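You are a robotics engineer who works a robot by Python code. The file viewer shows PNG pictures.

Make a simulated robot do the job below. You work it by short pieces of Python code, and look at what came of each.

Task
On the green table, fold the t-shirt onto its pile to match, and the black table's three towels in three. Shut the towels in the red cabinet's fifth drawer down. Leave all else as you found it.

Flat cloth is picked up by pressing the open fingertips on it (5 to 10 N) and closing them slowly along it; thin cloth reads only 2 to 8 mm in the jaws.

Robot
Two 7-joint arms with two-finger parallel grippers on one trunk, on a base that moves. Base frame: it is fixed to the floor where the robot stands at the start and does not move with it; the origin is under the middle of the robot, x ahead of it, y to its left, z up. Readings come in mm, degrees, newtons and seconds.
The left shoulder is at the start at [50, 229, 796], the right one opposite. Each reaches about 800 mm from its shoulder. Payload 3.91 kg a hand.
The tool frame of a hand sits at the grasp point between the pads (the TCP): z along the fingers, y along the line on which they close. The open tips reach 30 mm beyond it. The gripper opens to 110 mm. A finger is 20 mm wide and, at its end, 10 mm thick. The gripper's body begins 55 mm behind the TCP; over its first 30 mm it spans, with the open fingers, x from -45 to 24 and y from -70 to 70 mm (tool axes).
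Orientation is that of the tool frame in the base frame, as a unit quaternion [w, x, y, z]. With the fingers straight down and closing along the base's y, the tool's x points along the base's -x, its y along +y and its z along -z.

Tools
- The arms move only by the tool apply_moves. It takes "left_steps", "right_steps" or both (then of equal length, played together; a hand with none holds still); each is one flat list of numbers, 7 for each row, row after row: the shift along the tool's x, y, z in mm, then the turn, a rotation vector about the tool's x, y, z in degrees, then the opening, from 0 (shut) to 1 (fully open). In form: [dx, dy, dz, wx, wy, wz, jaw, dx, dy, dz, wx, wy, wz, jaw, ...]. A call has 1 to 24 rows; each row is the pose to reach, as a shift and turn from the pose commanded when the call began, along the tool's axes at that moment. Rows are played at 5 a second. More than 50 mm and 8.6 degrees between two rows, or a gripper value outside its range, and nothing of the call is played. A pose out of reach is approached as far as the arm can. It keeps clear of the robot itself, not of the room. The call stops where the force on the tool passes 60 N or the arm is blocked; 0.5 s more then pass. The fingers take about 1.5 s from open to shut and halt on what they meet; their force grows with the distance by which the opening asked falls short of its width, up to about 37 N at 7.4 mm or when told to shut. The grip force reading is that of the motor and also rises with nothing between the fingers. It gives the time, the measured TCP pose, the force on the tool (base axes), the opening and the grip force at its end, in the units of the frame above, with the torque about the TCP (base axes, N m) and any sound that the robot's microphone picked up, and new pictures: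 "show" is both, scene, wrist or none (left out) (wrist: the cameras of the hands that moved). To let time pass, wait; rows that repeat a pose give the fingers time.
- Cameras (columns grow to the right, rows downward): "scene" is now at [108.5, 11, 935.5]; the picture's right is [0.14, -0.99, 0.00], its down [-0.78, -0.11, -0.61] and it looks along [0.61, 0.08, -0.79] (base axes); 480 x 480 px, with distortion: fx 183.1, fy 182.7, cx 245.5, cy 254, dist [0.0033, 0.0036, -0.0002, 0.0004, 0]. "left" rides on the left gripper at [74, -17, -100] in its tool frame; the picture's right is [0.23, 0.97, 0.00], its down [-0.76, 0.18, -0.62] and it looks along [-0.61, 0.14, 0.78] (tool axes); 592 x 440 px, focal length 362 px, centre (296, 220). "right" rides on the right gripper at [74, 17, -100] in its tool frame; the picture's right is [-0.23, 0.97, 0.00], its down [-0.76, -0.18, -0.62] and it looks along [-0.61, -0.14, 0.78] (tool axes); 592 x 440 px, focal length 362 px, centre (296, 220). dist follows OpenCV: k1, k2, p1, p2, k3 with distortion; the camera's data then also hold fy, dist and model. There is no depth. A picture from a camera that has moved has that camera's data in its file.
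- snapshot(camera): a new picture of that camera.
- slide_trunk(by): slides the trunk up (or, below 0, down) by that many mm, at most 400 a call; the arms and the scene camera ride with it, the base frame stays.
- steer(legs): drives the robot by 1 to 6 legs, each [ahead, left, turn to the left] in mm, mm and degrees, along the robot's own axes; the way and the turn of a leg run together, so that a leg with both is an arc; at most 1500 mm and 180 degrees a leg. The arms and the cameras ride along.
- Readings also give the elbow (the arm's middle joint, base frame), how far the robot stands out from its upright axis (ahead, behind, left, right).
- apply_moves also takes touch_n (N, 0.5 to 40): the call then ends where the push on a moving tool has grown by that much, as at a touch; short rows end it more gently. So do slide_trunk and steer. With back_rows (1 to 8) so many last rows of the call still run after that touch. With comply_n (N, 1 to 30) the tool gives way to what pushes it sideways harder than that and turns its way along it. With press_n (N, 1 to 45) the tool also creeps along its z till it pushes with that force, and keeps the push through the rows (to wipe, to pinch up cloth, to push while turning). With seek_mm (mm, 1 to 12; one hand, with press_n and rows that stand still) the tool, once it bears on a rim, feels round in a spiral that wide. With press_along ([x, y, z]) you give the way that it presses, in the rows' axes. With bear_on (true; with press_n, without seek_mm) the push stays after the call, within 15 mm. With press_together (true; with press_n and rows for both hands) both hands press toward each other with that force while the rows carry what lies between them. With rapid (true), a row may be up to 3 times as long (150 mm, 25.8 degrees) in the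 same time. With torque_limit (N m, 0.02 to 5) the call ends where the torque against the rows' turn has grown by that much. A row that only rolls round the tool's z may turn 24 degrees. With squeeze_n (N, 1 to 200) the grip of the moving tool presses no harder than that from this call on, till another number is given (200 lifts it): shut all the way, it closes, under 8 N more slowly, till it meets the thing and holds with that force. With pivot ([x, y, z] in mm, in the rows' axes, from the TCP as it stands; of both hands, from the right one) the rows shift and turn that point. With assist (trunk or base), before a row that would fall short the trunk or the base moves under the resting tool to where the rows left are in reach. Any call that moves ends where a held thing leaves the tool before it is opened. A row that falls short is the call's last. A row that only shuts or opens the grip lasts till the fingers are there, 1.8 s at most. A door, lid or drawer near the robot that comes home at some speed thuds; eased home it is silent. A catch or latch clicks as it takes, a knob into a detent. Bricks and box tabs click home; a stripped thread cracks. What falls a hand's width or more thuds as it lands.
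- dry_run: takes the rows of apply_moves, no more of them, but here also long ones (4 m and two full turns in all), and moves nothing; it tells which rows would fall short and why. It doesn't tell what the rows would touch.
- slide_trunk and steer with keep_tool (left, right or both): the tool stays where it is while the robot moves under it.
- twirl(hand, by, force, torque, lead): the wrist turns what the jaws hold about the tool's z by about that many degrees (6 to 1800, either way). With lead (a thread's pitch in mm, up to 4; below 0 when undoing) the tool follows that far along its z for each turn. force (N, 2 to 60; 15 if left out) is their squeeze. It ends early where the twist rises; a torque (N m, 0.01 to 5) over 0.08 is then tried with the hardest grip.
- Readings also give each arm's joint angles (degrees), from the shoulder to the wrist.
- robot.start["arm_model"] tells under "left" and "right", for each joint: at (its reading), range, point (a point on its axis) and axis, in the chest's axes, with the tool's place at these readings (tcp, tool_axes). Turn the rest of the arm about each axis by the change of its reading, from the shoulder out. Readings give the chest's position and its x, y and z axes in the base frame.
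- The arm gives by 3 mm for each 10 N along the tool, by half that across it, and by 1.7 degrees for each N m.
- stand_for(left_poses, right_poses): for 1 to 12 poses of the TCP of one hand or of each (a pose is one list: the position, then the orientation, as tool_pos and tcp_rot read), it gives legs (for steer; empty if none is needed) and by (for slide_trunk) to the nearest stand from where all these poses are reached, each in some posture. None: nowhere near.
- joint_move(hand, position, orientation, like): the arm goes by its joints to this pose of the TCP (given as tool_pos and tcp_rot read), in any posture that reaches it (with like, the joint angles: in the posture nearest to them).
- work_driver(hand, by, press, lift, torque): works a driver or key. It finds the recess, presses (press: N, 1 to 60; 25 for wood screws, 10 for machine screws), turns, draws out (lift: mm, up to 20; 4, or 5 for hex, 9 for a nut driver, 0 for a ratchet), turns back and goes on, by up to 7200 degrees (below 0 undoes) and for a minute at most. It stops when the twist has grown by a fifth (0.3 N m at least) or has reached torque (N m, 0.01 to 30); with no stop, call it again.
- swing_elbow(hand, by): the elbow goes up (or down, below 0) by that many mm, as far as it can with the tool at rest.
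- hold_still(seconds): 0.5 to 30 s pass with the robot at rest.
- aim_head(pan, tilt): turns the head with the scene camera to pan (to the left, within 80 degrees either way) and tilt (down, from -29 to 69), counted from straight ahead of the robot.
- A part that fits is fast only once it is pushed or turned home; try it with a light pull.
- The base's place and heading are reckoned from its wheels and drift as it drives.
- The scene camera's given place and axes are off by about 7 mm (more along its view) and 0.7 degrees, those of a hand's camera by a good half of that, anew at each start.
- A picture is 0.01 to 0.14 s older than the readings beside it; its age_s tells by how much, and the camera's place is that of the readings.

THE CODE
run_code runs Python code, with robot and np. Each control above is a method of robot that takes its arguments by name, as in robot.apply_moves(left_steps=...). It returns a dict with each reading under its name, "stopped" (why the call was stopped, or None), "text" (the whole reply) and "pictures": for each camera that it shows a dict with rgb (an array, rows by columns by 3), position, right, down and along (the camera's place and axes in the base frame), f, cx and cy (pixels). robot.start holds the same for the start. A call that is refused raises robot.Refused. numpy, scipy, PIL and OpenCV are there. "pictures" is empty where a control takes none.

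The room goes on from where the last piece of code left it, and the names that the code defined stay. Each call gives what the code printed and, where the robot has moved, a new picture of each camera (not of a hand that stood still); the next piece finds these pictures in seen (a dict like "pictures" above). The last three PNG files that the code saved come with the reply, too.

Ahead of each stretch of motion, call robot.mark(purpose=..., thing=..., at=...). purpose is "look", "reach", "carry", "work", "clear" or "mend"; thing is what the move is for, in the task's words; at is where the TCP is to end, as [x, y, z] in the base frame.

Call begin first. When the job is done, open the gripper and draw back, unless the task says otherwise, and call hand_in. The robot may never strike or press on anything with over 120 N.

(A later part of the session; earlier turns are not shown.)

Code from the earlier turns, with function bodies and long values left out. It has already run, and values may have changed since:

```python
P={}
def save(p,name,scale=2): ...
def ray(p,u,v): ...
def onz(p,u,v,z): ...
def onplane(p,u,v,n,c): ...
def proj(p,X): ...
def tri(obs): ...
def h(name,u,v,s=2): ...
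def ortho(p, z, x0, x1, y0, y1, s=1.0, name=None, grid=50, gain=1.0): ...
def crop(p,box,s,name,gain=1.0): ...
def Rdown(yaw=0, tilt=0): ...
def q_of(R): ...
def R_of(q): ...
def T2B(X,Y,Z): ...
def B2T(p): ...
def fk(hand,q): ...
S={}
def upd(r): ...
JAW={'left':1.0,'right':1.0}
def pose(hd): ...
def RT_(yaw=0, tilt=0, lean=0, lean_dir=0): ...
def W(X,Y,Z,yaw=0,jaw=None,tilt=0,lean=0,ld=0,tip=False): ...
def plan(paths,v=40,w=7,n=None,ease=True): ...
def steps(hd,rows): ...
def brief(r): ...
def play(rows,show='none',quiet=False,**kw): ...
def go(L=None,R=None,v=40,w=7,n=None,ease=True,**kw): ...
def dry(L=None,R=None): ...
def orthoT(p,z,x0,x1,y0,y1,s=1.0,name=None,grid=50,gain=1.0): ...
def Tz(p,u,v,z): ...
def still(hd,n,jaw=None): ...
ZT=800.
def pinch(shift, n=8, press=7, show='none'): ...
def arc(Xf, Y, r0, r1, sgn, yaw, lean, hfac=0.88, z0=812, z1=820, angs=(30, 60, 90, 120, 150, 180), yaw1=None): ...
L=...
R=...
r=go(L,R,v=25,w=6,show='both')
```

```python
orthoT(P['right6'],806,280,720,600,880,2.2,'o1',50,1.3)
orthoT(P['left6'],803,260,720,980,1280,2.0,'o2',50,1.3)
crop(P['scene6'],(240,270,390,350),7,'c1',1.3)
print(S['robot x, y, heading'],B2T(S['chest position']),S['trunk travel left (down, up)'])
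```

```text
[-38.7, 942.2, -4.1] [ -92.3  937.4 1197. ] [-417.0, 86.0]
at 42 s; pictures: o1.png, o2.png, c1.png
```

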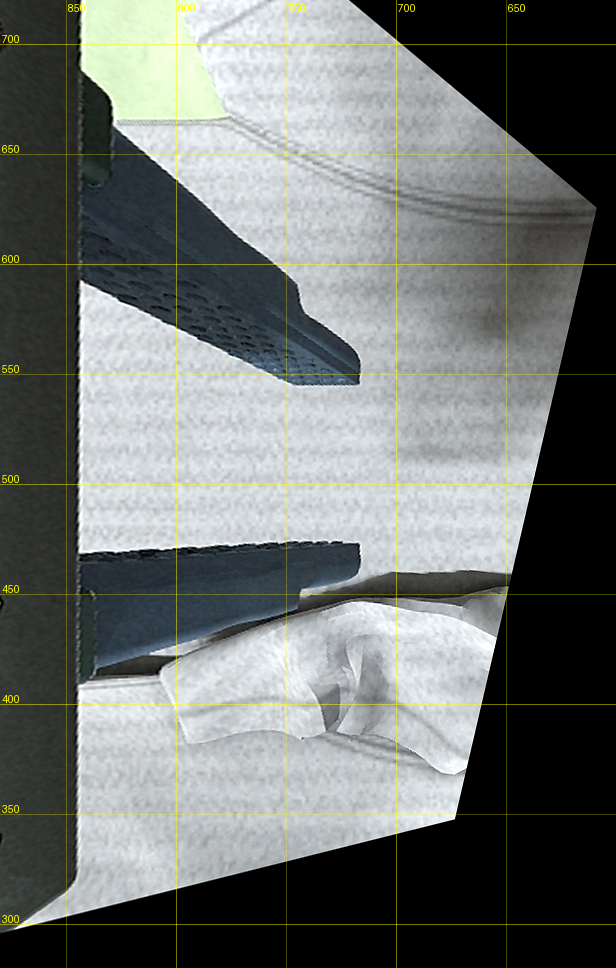

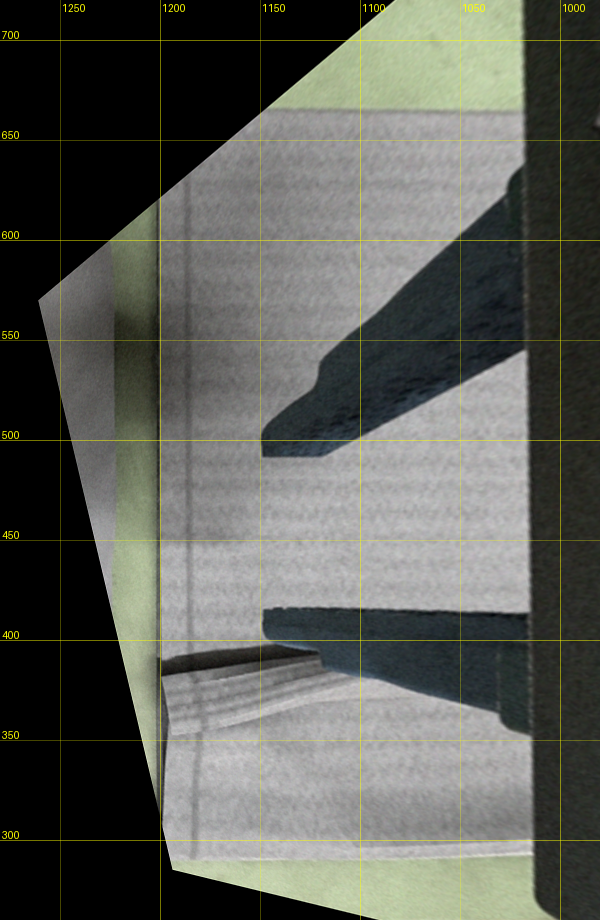

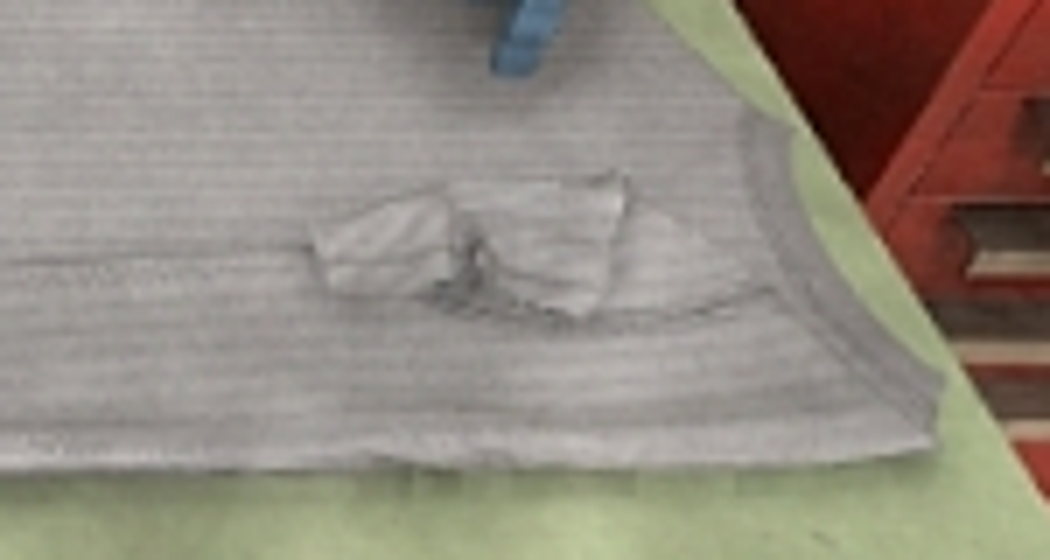

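```python
robot.mark(purpose='reach',thing='far side of the t-shirt (hem corner and sleeve)',at=list(T2B(643,1179,832)))
r=upd(robot.steer(legs=[[203,0,0]])); brief(r); print(B2T(S['chest position']),S['robot x, y, heading'],S['stands out'])
r=upd(robot.slide_trunk(by=-45)); brief(r)
```

```text
left T [ 641.5 1176.3  909.4] F [-0.4, -0.1, 0.0] gap 46.7 grip 0.0 q [ 79  42 -91  81  83 -81 -50] elb [ 404. 1352. 1151.]
right T [700.  685.6 908.7] F [0.3, 0.0, 0.0] gap 45.2 grip 0.0 q [ 82  30 -94  57  88 -80 -62] elb [ 430.  566. 1155.]
t 44.1 stopped: None []
[ 108.8  935.3 1196.8] [163.4, 927.9, -4.2] [650.0, 300.0, 480.0, 430.0]
left T [ 641.5 1176.4  865.3] F [-0.1, 0.1, -0.4] gap 46.7 grip 0.1 q [ 79  42 -91  81  83 -81 -50] elb [ 404. 1352. 1107.]
right T [700.3 685.2 864.8] F [0.2, 0.1, 0.3] gap 45.2 grip 0.0 q [ 81  30 -94  57  88 -80 -62] elb [ 431.  567. 1110.]
t 45.2 stopped: None []
at 45 s; pictures: scene, right, left
```

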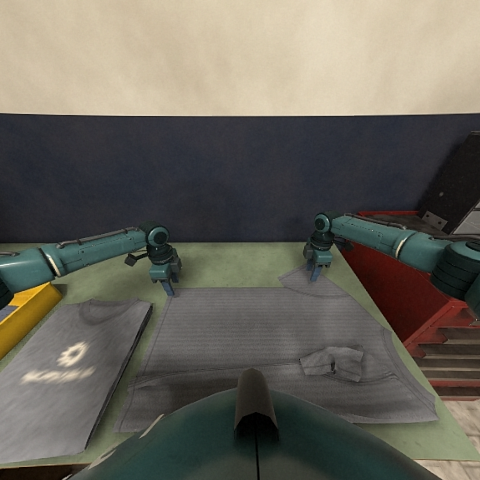

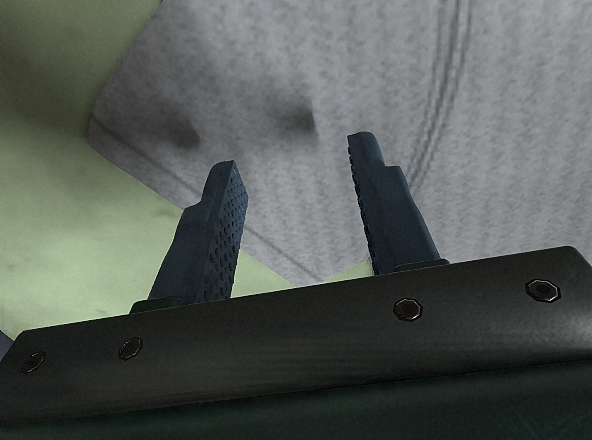

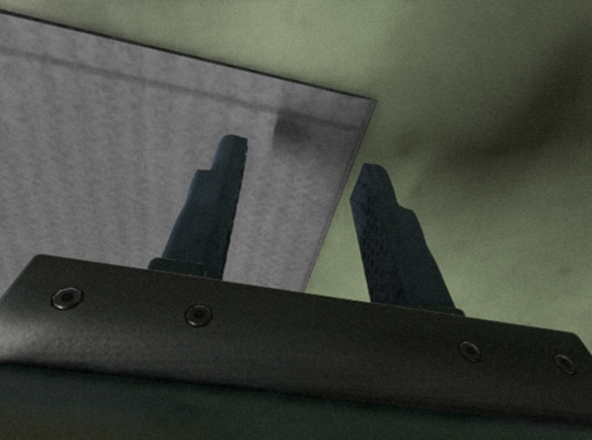

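```python
for k in seen: P[k+'7']=seen[k]
print('hem corner',Tz(P['left7'],377-6.5,98-3.5,802),Tz(P['left7'],377,98,802))
print('sleeve tip',Tz(P['right7'],87,140,802),'low',Tz(P['right7'],315,286,802),'top',Tz(P['right7'],134,0,802))
print(tri([h('right6',82,281,1),h('right7',315,286,1)]))
dry(L=[W(642,1178,832,-90)],R=[W(742,688,830,90)])
dry(L=[W(642,1178,832,-90)],R=[W(752,688,830,90)])
orthoT(P['scene7'],808,250,850,450,1650,1.0,'o1',100,1.2)
```

```text
hem corner [ 669.6 1201.2  802. ] [ 673.  1200.4  802. ]
sleeve tip [798.9 665.8 802. ] low [712. 796. 802.] top [747.6 617.7 802. ]
(array([760.8, 757.9, 796.5]), [0.5, 0.5])
every row is in reach
every row is in reach
at 45 s; pictures: scene, o1.png
```

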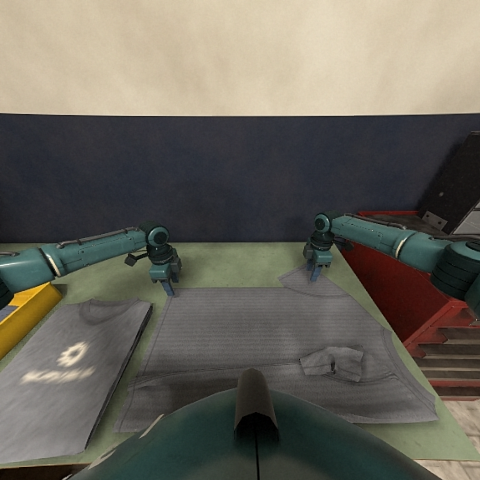

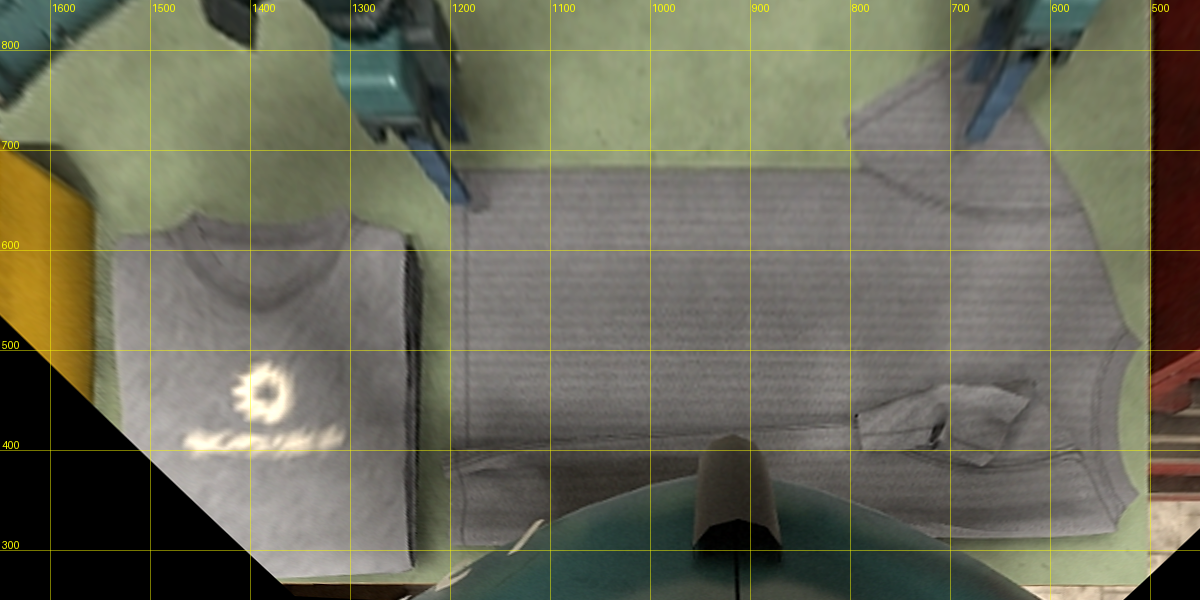

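```python
def pinch(shift,n=6,press=7,show='none',hold=2):
    rows={}
    for hd,s in shift.items():
        p,R=pose(hd); j0=JAW[hd]; d=T2B(s[0],s[1],0)
        js=list(np.linspace(j0,0.11,n+1)[1:])
        rows[hd]=[(p+d*(1-j/j0),R,j) for j in js]+[(p+d,R,0.0)]*hold
    return play(rows,press_n=press,show=show)
def touch(hs,press=7,n=4):
    return play({hd:still(hd,n) for hd in hs},press_n=press)
r=go(L=[W(645,1178,833,-90,0.37)],R=[W(735,677,852,90,0.37)],v=25) if False else None
r=go(L=[W(644,1177,850,-90,0.37),W(645,1178,833,-90)],R=[W(742,675,850,90,0.37),W(749,673,833,90)],v=25)
r=touch(['left','right'])
robot.mark(purpose='work',thing='pinch up the far side of the t-shirt',at=list(T2B(630,1178,830)))
r=pinch({'left':(-16,0),'right':(-16,0)})
```

```text
left T [ 645.3 1178.   832.4] F [-0.1, 0.0, 0.2] gap 41.0 grip 0.0 q [ 76  40 -92  77  82 -77 -51] elb [ 406. 1345. 1092.]
right T [748.2 673.5 832.3] F [0.0, 0.0, 0.1] gap 41.0 grip 0.1 q [ 78  12 -91  20  89 -78 -83] elb [ 456.  655. 1088.]
t 46.7 stopped: None ["left joints allow a turn about the tool's z of: [120.0, -220.0]", "right joints allow a turn about the tool's z of: [250.0, -90.0]"]
left T [ 645.5 1178.1  831. ] F [0.2, 0.4, 6.6] gap 41.0 grip 0.1 q [ 75  40 -91  77  82 -77 -51] elb [ 407. 1344. 1090.]
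right T [748.4 673.5 830.6] F [-0.7, 0.5, 9.1] gap 41.0 grip 0.0 q [ 77  11 -90  18  89 -77 -84] elb [ 456.  661. 1086.]
t 47.8 stopped: None ["left joints allow a turn about the tool's z of: [120.0, -220.0]", "right joints allow a turn about the tool's z of: [250.0, -90.0]"]
left T [ 630.1 1177.3  831.1] F [1.9, -0.6, 6.5] gap 3.8 grip 36.9 q [ 75  43 -91  82  80 -77 -48] elb [ 398. 1356. 1091.]
right T [734.  673.4 830.3] F [1.9, 0.8, 6.6] gap 4.2 grip 14.2 q [ 77  20 -91  36  87 -77 -75] elb [ 445.  614. 1088.]
t 50.1 stopped: None ["left joints allow a turn about the tool's z of: [120.0, -220.0]", "right joints allow a turn about the tool's z of: [240.0, -90.0]"]
at 50 s; pictures: scene, right, left
```

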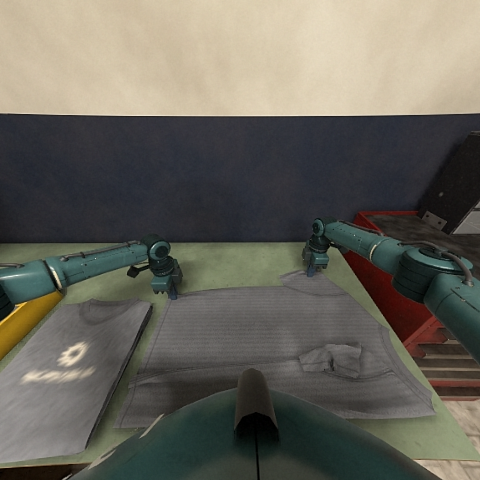

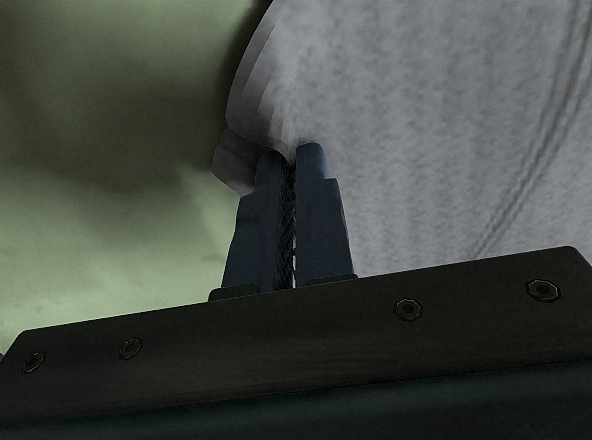

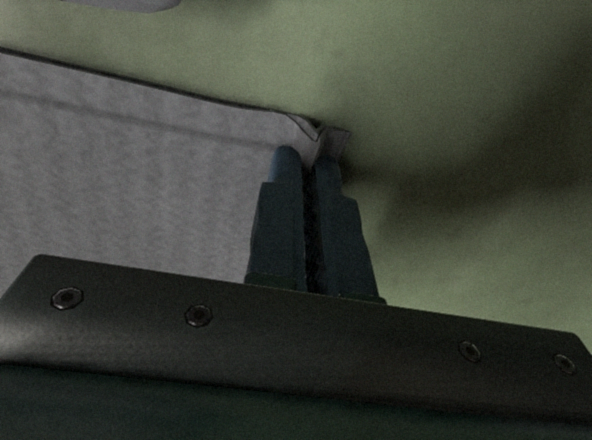

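```python
for k in seen: P[k+'8']=seen[k]
a=orthoT(P['scene7'],808,250,850,450,1300,1.2,'o1',50,1.3)
b=orthoT(P['scene8'],808,250,850,450,1300,1.2,'o2',50,1.3)
L=arc(556,1178,73,70,-1,-90,35,hfac=0.85); R=arc(556,673,177,172,-1,90,35,hfac=0.8)
dry(L,R)
```

```text
right hand would fall short: row 5, 6 (row 5: joint 4 at its end (1 is at the shoulder); short by 71.0 mm and 7.0 degrees; the last pose is in reach with the trunk moved by 50.0 mm; with assist the robot looks for a place from which the rows are in reach)
at 50 s; pictures: scene, o1.png, o2.png
```

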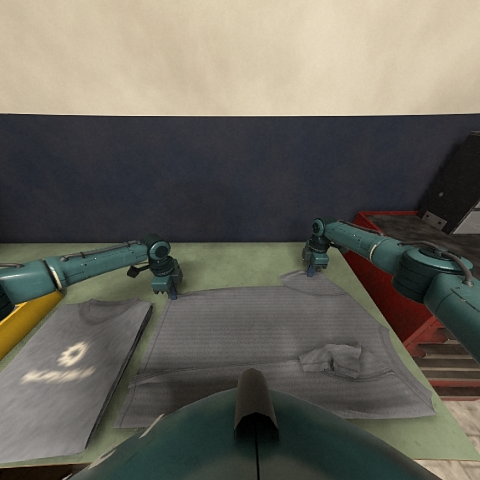

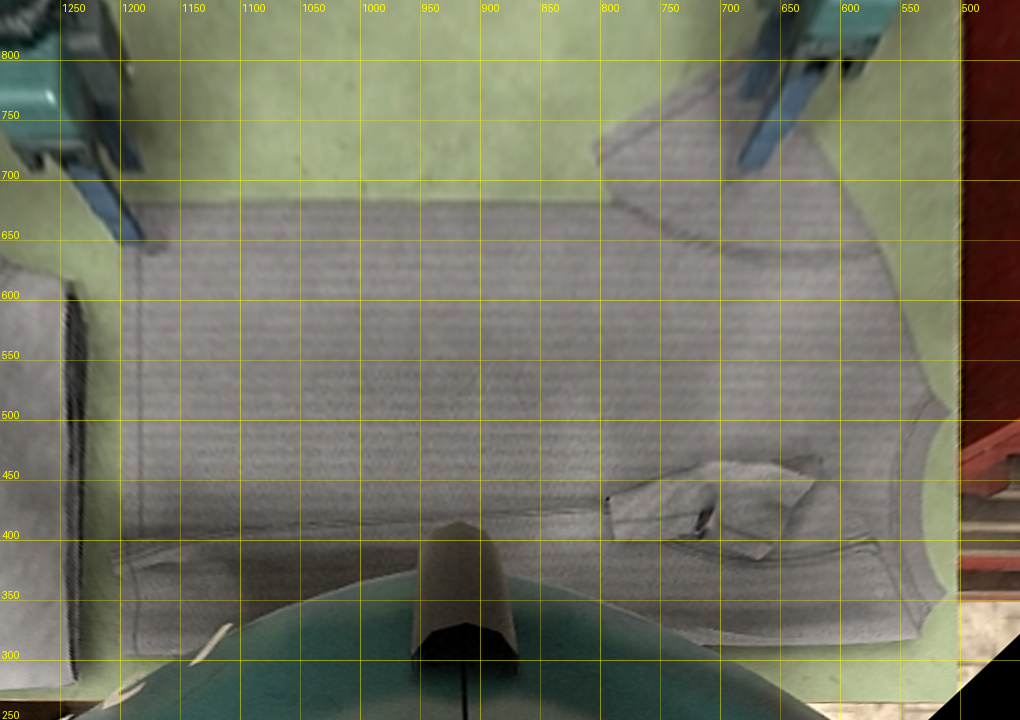

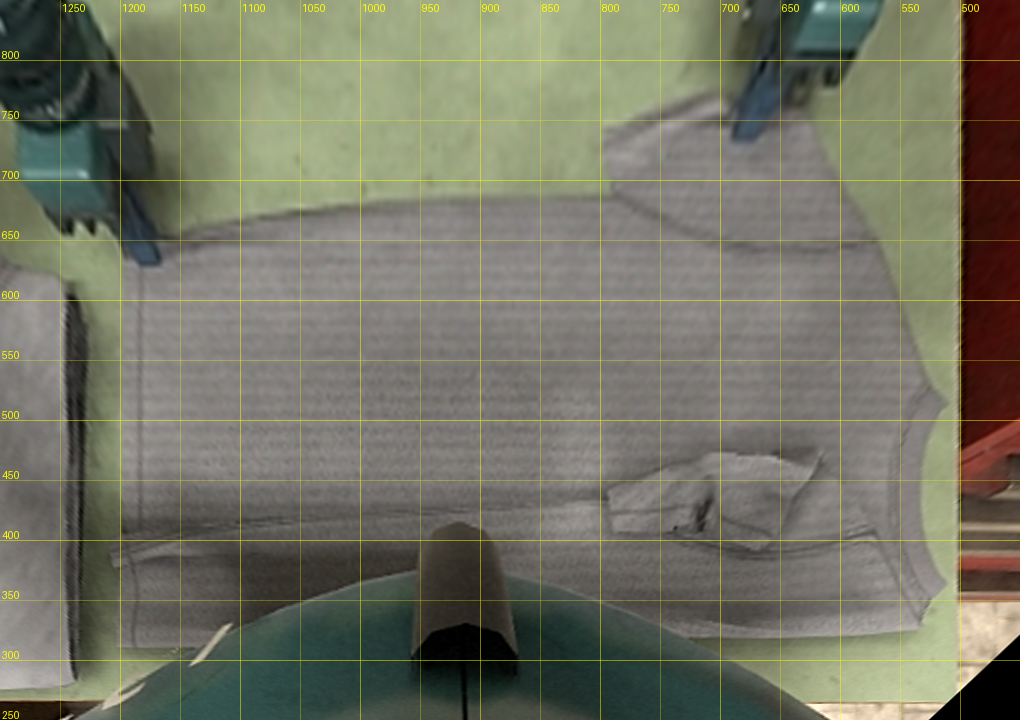

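```python
robot.mark(purpose='work',thing='fold the far side of the t-shirt',at=list(T2B(370,673,848)))
L=[W(622,1178,826,-90,tip=True),W(608,1178,848,-90,lean=8,ld=0,tip=True)]
R=[W(700,673,885,90,tip=True),W(612,673,942,90,lean=8,ld=0,tip=True)]
r=go(L,R,v=30)
r=upd(robot.steer(legs=[[-105,0,0]])); brief(r)
L=[W(496,1178,838,-90,lean=25,ld=0,tip=True),W(488,1178,821,-90,lean=40,ld=0,tip=True)]
R=[W(440,673,890,90,lean=25,ld=0,tip=True),W(392,673,830,90,lean=40,ld=0,tip=True)]
t=robot.dry_run(left_steps=steps('left',[(p,Rr,0) for p,Rr,j in L]),right_steps=steps('right',[(p,Rr,0) for p,Rr,j in R]))['text']; print(t)
if 'every row' in t:
    r=go(L,R,v=28,show='both')
    for k in r['pictures']: P[k+'9']=r['pictures'][k]
    orthoT(P['scene9'],808,200,850,450,1650,1.0,'o1',50,1.3)
```

```text
left T [ 603.6 1178.4  873.9] F [-0.1, 0.0, -0.5] gap 3.8 grip 37.2 q [ 78  51 -90  99  75 -77 -40] elb [ 370. 1390. 1106.]
right T [608.  673.7 968.9] F [0.0, 0.3, -0.1] gap 4.2 grip 13.3 q [ 90  52 -89  98  85 -86 -44] elb [ 362.  473. 1151.]
t 52.3 stopped: None ["left joints allow a turn about the tool's z of: [130.0, -210.0]", "right joints allow a turn about the tool's z of: [210.0, -120.0]"]
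left T [ 499.4 1179.4  873.9] F [0.1, -0.3, -0.4] gap 3.8 grip 37.2 q [ 78  51 -90  99  75 -77 -40] elb [ 267. 1391. 1106.]
right T [503.9 674.9 968.8] F [0.1, 0.3, -0.1] gap 4.2 grip 14.5 q [ 90  52 -89  98  85 -86 -44] elb [ 257.  474. 1151.]
t 53.8 stopped: None []
every row is in reach
left T [ 468.9 1177.8  843.6] F [0.0, 0.9, -1.6] gap 3.8 grip 36.7 q [ 64  62 -94 122  24 -62 -10] elb [ 206. 1428. 1078.]
right T [373.4 672.3 853. ] F [0.3, 0.2, 0.0] gap 3.8 grip 12.9 q [  63   74 -101  139   14  -64   -4] elb [ 138.  413. 1100.]
t 56.8 stopped: None ["left joints allow a turn about the tool's z of: [190.0, -260.0]", "right joints allow a turn about the tool's z of: [180.0, -180.0]"]
at 57 s; pictures: scene, right, left, o1.png
```

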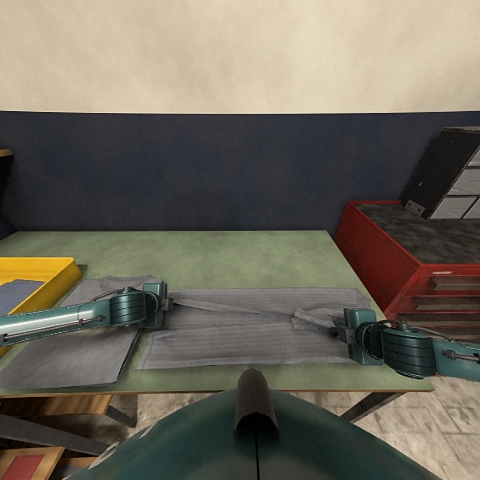

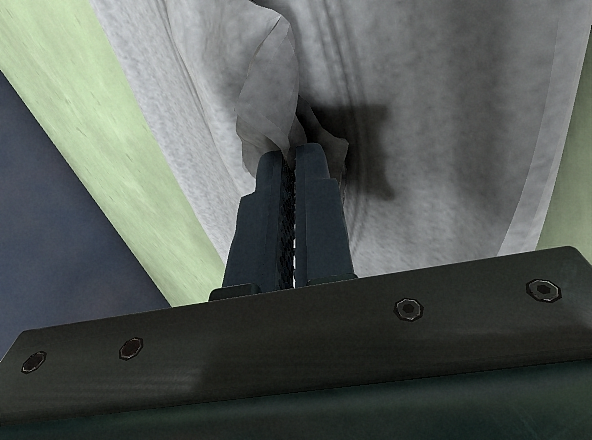

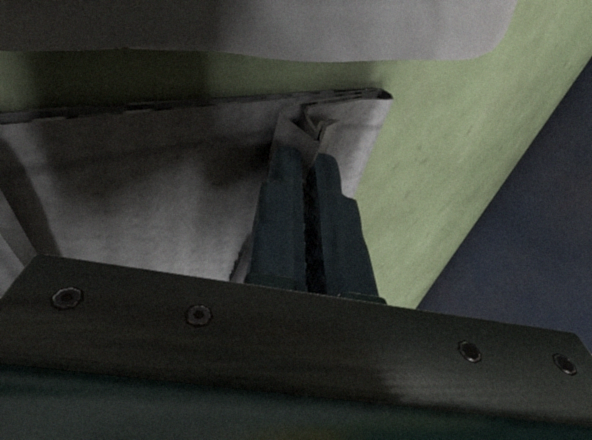

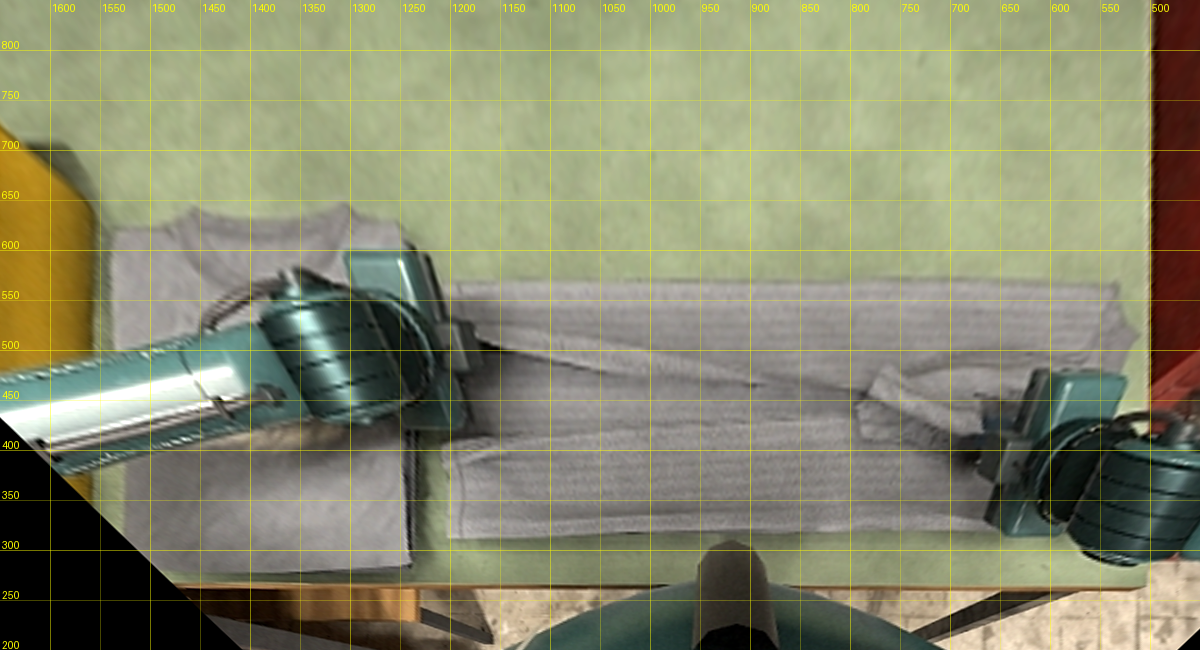

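```python
robot.mark(purpose='clear',thing='far side of the t-shirt',at=list(T2B(400,1178,900)))
L=[W(486,1178,823,-90,0.25,lean=38,ld=0,tip=True),W(432,1178,817,-90,0.32,lean=22,ld=0,tip=True),W(395,1165,885,-80,0.37,lean=5,tip=True)]
R=[W(390,673,832,90,0.25,lean=38,ld=0,tip=True),W(335,673,826,90,0.32,lean=22,ld=0,tip=True),W(315,690,890,100,0.37,lean=5,tip=True)]
L2=[W(327,1003,925,0,0.37)]; R2=[W(527,1003,925,180,0.37)]
def okdry(L=None,R=None):
    args={}
    for hd,x in(('left',L),('right',R)):
        if x is not None: args[hd+'_steps']=steps(hd,[(p,Rr,0.5) for p,Rr,j in x])
    t=robot.dry_run(**args)['text']
    if 'every row is in reach' not in t: print(t); return False
    return True
if okdry(L+L2,R+R2):
    r=go(L,R,v=25,w=6,show='both')
    for k in r['pictures']: P[k+'10']=r['pictures'][k]
    robot.mark(purpose='reach',thing='hem corners of the t-shirt',at=list(T2B(327,1174,830)))
    r=go(L2,R2,show='both')
    for k in r['pictures']: P[k+'11']=r['pictures'][k]
    orthoT(P['scene11'],808,200,850,450,1650,1.0,'o1',50,1.3)
    print(B2T(S['chest position']))
```

```text
left T [ 392.7 1165.2  915.2] F [0.0, 0.0, -0.7] gap 40.7 grip 0.0 q [ 79  61 -87 124  78 -86 -16] elb [ 225. 1425. 1119.]
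right T [311.8 690.6 920. ] F [0.2, 0.1, 0.0] gap 40.7 grip 0.0 q [ 84  71 -93 140  77 -84 -31] elb [ 167.  419. 1135.]
t 59.4 stopped: None ["left joints allow a turn about the tool's z of: [150.0, -190.0]", "right joints allow a turn about the tool's z of: [200.0, -140.0]"]
left T [ 328.1 1002.7  924.3] F [-0.1, 0.0, -0.2] gap 40.7 grip 0.1 q [ 76  30 -84 125  80 -96  94] elb [ 329. 1302. 1086.]
right T [ 526.5 1003.2  923.5] F [-0.2, 0.2, 0.0] gap 40.7 grip 0.1 q [  86   -6  -92   54   88  -87 -120] elb [ 357.  756. 1130.]
t 62.7 stopped: None ["left joints allow a turn about the tool's z of: [260.0, -80.0]", "right joints allow a turn about the tool's z of: [290.0, -50.0]"]
[   4.5  936.8 1150.1]
at 63 s; pictures: scene, right, left, o1.png
```

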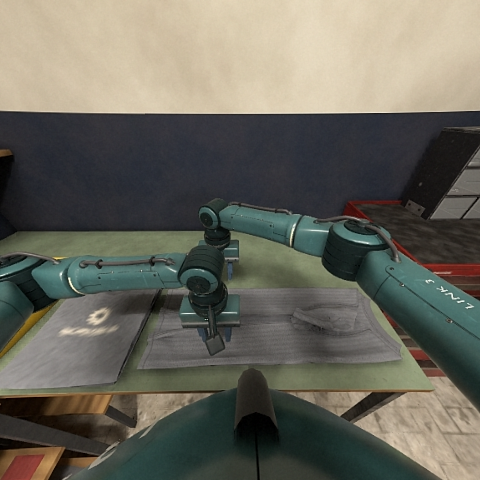

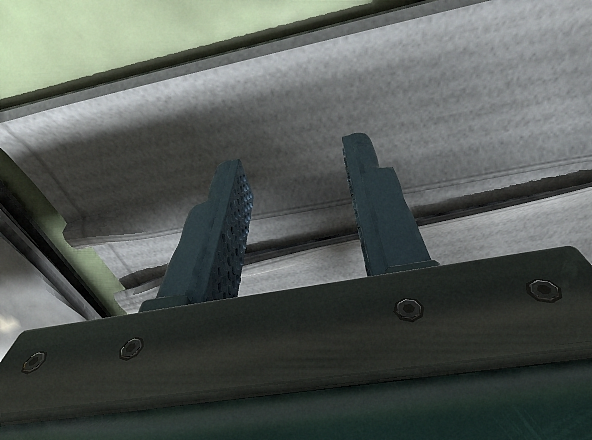

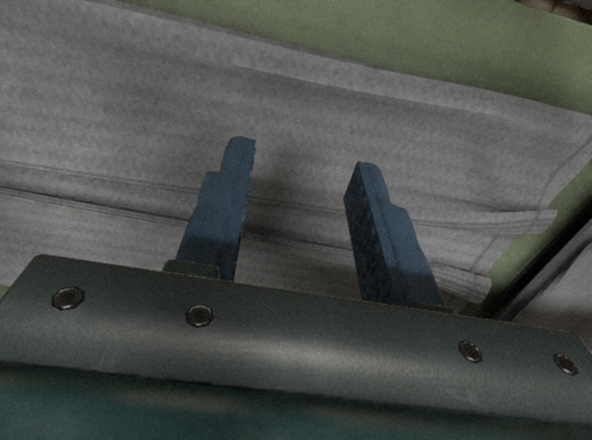

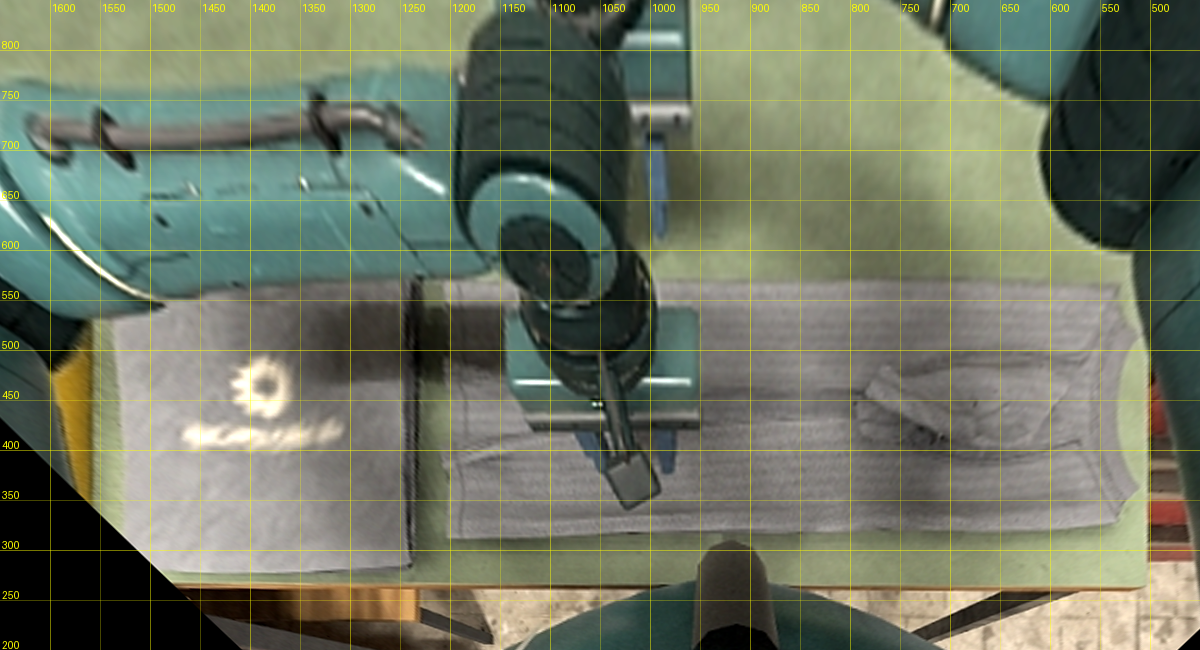

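```python
r=upd(robot.steer(legs=[[0,171,0]])); brief(r); print(B2T(S['chest position']),S['robot x, y, heading'])
for hd in('left','right'):
    P[hd+'12']=robot.snapshot(camera=hd)['pictures'][hd]
orthoT(P['left12'],804,250,600,1000,1350,2.2,'o1',50,1.4)
orthoT(P['right12'],804,270,620,1000,1350,2.2,'o2',50,1.2)
```

```text
left T [ 330.7 1171.5  924.4] F [0.1, 0.6, -0.3] gap 40.7 grip 0.0 q [ 76  30 -84 125  80 -96  94] elb [ 332. 1470. 1086.]
right T [ 529.4 1171.4  923.4] F [0.2, 0.3, 0.1] gap 40.7 grip 0.1 q [  86   -6  -92   54   88  -87 -120] elb [ 360.  924. 1131.]
t 64.7 stopped: None []
[   7.2 1105.7 1150.1] [73.9, 1105.2, -4.3]
at 65 s; pictures: scene, right, left, o1.png, o2.png
```

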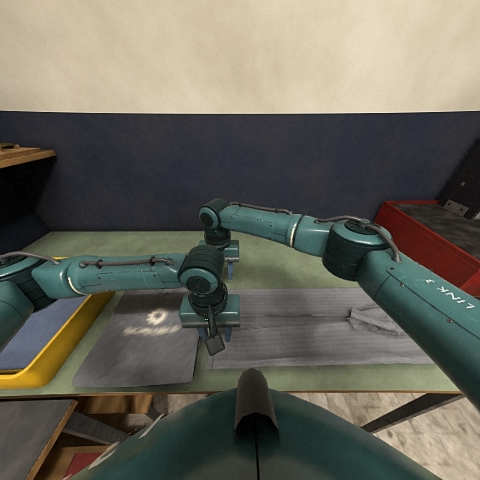

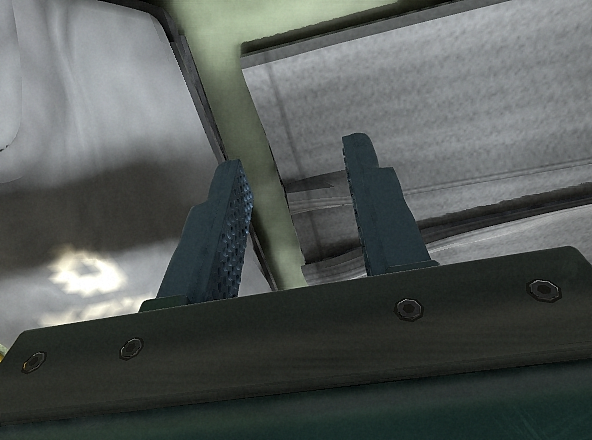

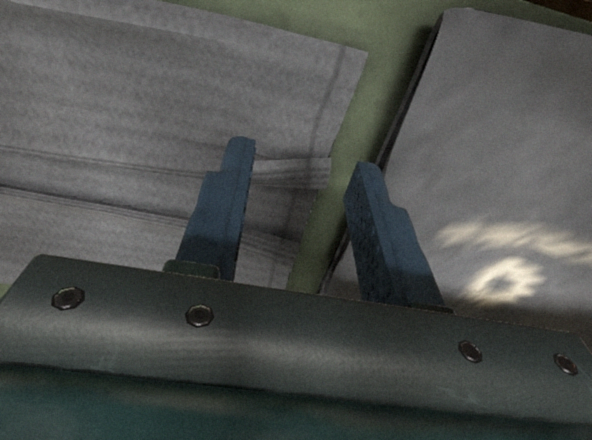

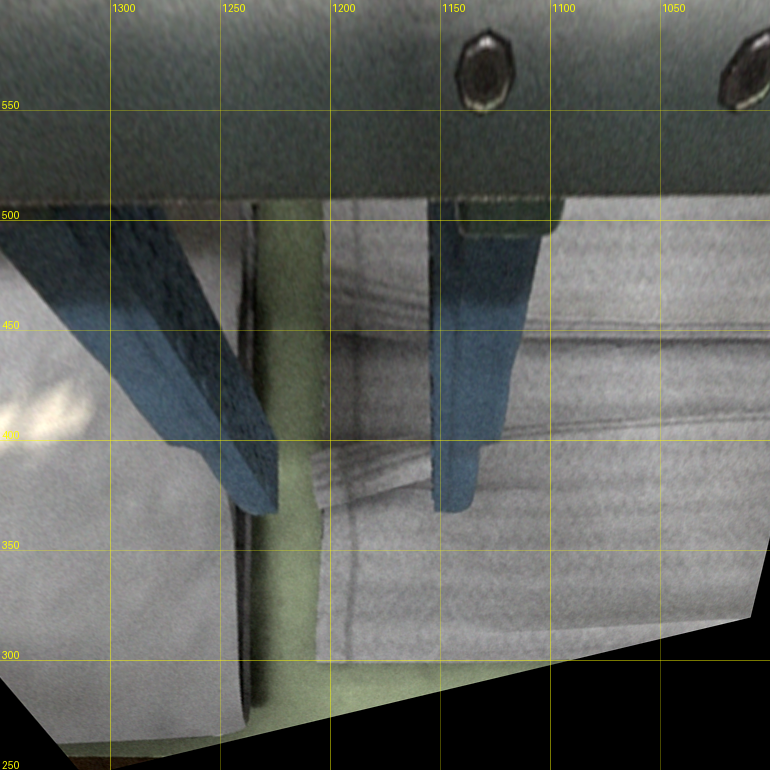

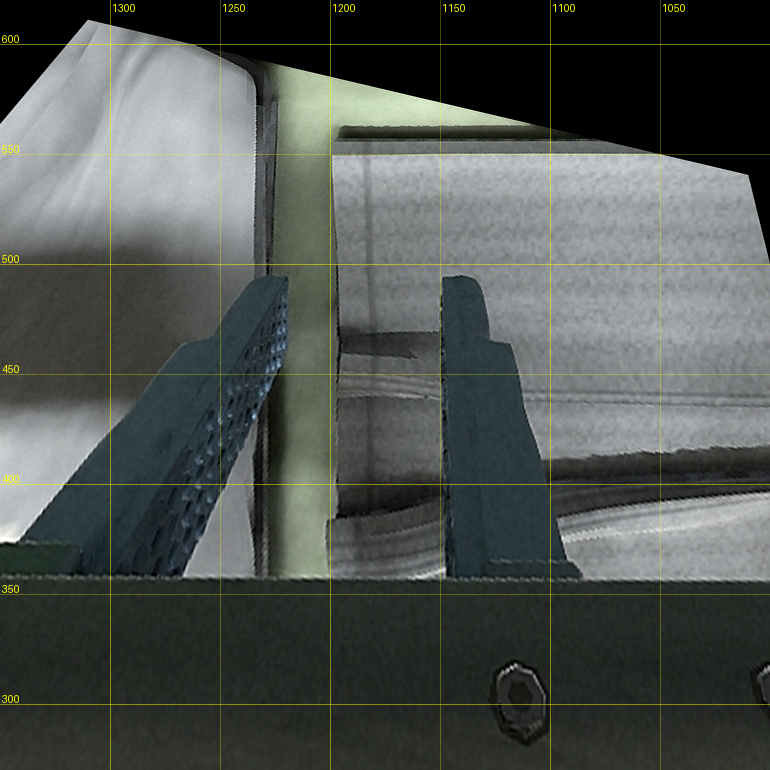

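```python
L=[W(323,1171,836,0)];R=[W(534,1171,836,180)]
if okdry(L,R):
    r=go(L,R,v=30)
    r=touch(['left','right'])
    robot.mark(purpose='work',thing='pinch up the hem of the t-shirt',at=list(T2B(323,1158,832)))
    r=pinch({'left':(0,-12),'right':(0,-12)})
```

```text
left T [ 323.3 1170.3  835.9] F [0.3, 0.1, 0.9] gap 40.7 grip 0.4 q [ 67  31 -92 121  66 -89  92] elb [ 317. 1470. 1041.]
right T [ 533.7 1171.3  836.3] F [0.1, 0.1, 0.6] gap 40.7 grip 0.1 q [  77   -9  -94   46   82  -80 -124] elb [ 350.  939. 1082.]
t 66.8 stopped: None ["left joints allow a turn about the tool's z of: [270.0, -90.0]", "right joints allow a turn about the tool's z of: [300.0, -40.0]"]
left T [ 323.5 1170.2  834.3] F [-0.2, 1.1, 7.6] gap 40.7 grip 0.0 q [ 67  30 -92 121  66 -89  92] elb [ 317. 1470. 1040.]
right T [ 533.6 1171.5  832.6] F [0.2, -0.9, 6.2] gap 40.7 grip 0.1 q [  77   -9  -94   46   82  -79 -125] elb [ 350.  940. 1080.]
t 67.8 stopped: None ["left joints allow a turn about the tool's z of: [270.0, -100.0]", "right joints allow a turn about the tool's z of: [300.0, -40.0]"]
left T [ 323.4 1158.2  834.6] F [0.4, 2.4, 7.2] gap 4.2 grip 36.7 q [ 66  28 -92 120  66 -89  93] elb [ 322. 1457. 1037.]
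right T [ 532.6 1161.3  832.4] F [-0.1, 1.9, 5.9] gap 6.5 grip 23.2 q [  77   -7  -94   49   82  -79 -124] elb [ 352.  927. 1079.]
t 69.9 stopped: None ["left joints allow a turn about the tool's z of: [270.0, -90.0]", "right joints allow a turn about the tool's z of: [300.0, -40.0]"]
at 70 s; pictures: scene, right, left
```

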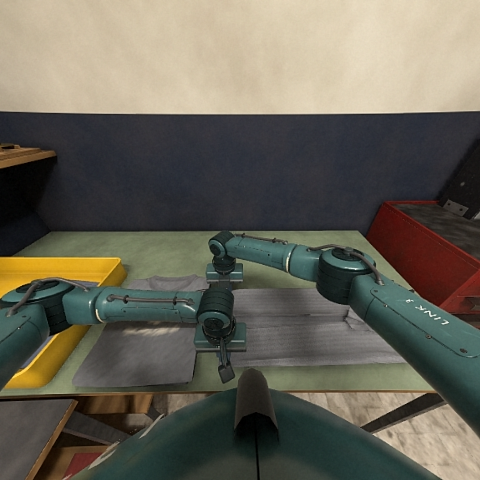

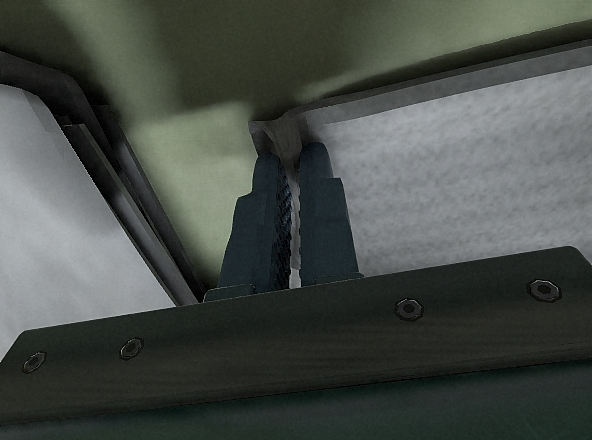

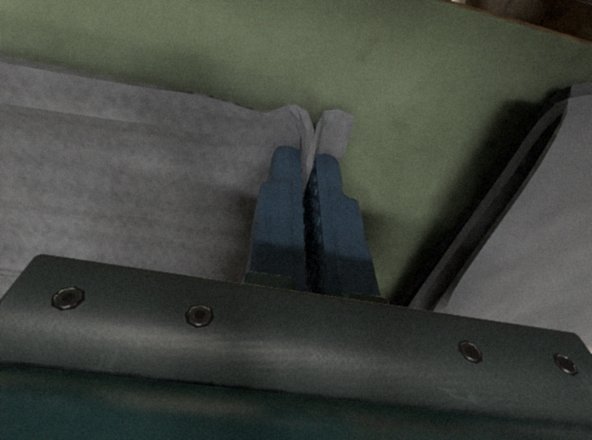

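```python
robot.mark(purpose='work',thing='fold the t-shirt in half',at=list(T2B(323,680,850)))
L=[W(323,1172,880,0),W(323,1205,960,0),W(323,1205,1020,0)];R=[W(533,1174,880,180),W(533,1207,960,180),W(533,1207,1020,180)]
if okdry(L,R):
    r=go(L,R,v=25,show='both')
    for k in r['pictures']: P[k+'13']=r['pictures'][k]
    orthoT(P['scene13'],808,200,850,450,1650,1.0,'o1',50,1.3)
```

```text
left T [ 321.8 1205.6 1016. ] F [0.4, 0.0, -0.9] gap 4.2 grip 36.7 q [  89   37  -76  130   98 -100   94] elb [ 322. 1501. 1148.]
right T [ 534.9 1205.2 1016.3] F [-0.4, 0.0, -0.3] gap 6.5 grip 22.5 q [  95  -15  -85   40   90  -96 -125] elb [ 348.  973. 1175.]
t 72.9 stopped: None ["left joints allow a turn about the tool's z of: [260.0, -80.0]", "right joints allow a turn about the tool's z of: [290.0, -40.0]"]
at 73 s; pictures: scene, right, left, o1.png
```

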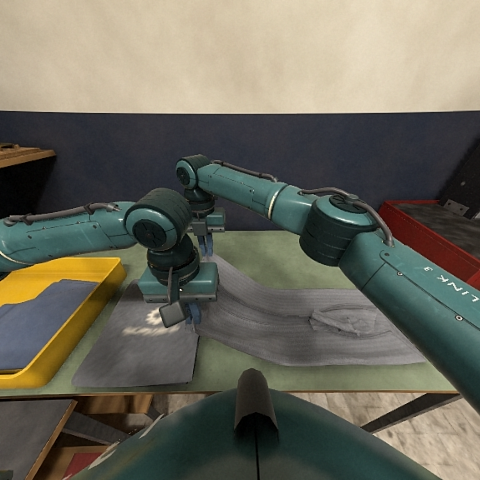

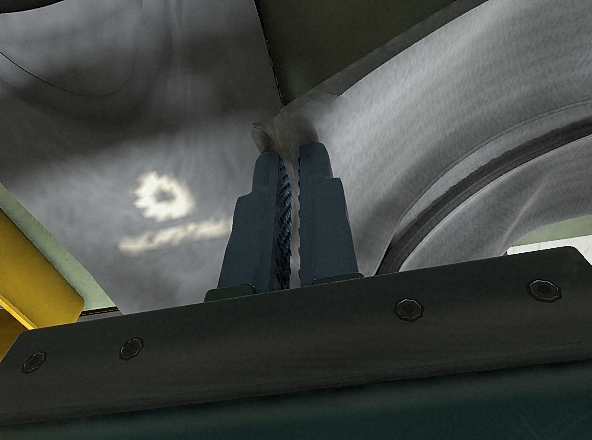

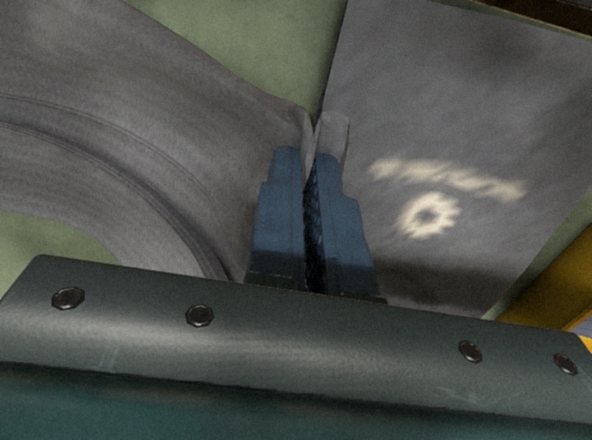

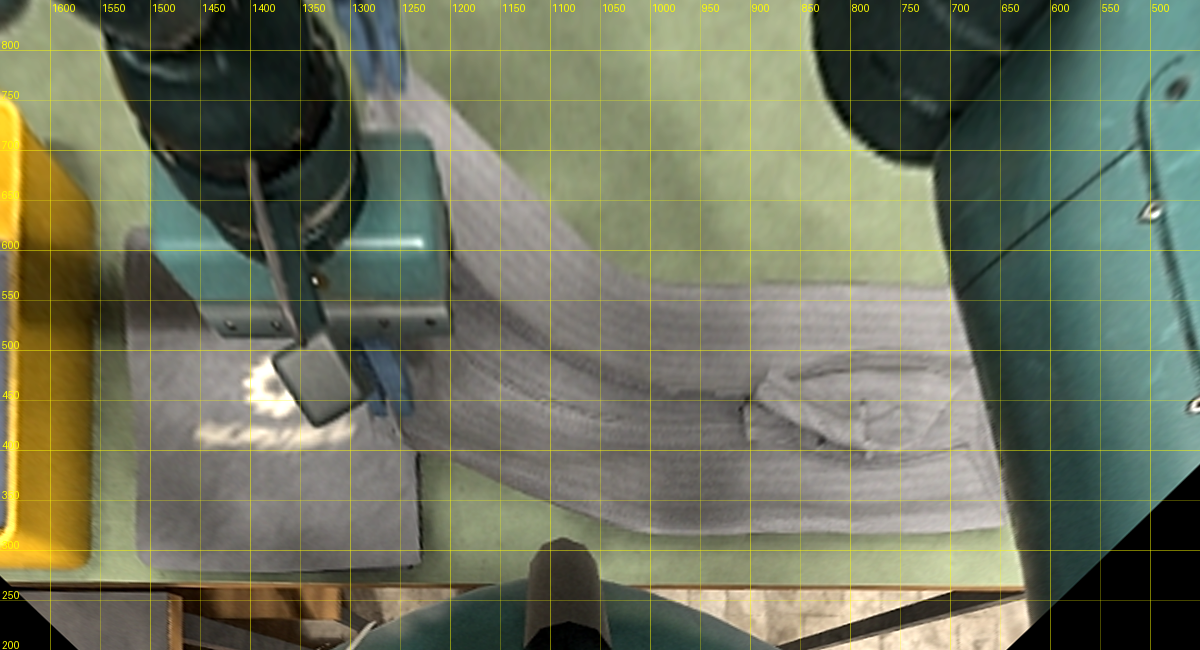

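```python
L=[W(323,1110,1022,0,tip=True)];R=[W(534,1112,1022,180,tip=True)]
r=go(L,R,v=35)
r=upd(robot.steer(legs=[[4,-315,0]])); brief(r); print(B2T(S['chest position']),S['robot x, y, heading'])
P['scene14']=r['pictures']['scene']
orthoT(P['scene14'],808,200,850,450,1650,1.0,'o1',50,1.3)
L=[W(325,715,920,0,lean=15,ld=90,tip=True),W(326,680,835,0,lean=28,ld=90,tip=True)];R=[W(534,717,920,180,lean=15,ld=90,tip=True),W(534,682,835,180,lean=28,ld=90,tip=True)]
print(okdry(L,R))
```

```text
left T [ 323.3 1109.8 1052.4] F [0.5, -0.1, -0.5] gap 4.2 grip 37.3 q [ 97  18 -78 116 102 -99 101] elb [ 360. 1404. 1191.]
right T [ 533.9 1112.2 1052.2] F [-0.3, -0.3, -0.3] gap 6.1 grip 21.6 q [  96    4  -81   62   91 -101 -121] elb [ 362.  872. 1186.]
t 74.8 stopped: None ["left joints allow a turn about the tool's z of: [270.0, -70.0]", "right joints allow a turn about the tool's z of: [290.0, -50.0]"]
left T [ 323.1  800.6 1052.3] F [0.5, 0.0, -0.5] gap 4.2 grip 37.0 q [ 97  18 -78 116 102 -99 101] elb [ 361. 1094. 1191.]
right T [ 533.9  801.9 1052.3] F [0.2, 0.8, -0.1] gap 4.9 grip 36.4 q [  96    4  -81   62   91 -101 -121] elb [ 362.  561. 1185.]
t 78.5 stopped: None []
[   7.6  795.3 1149.6] [53.8, 794.7, -4.1]
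True
at 79 s; pictures: scene, right, left, o1.png
```

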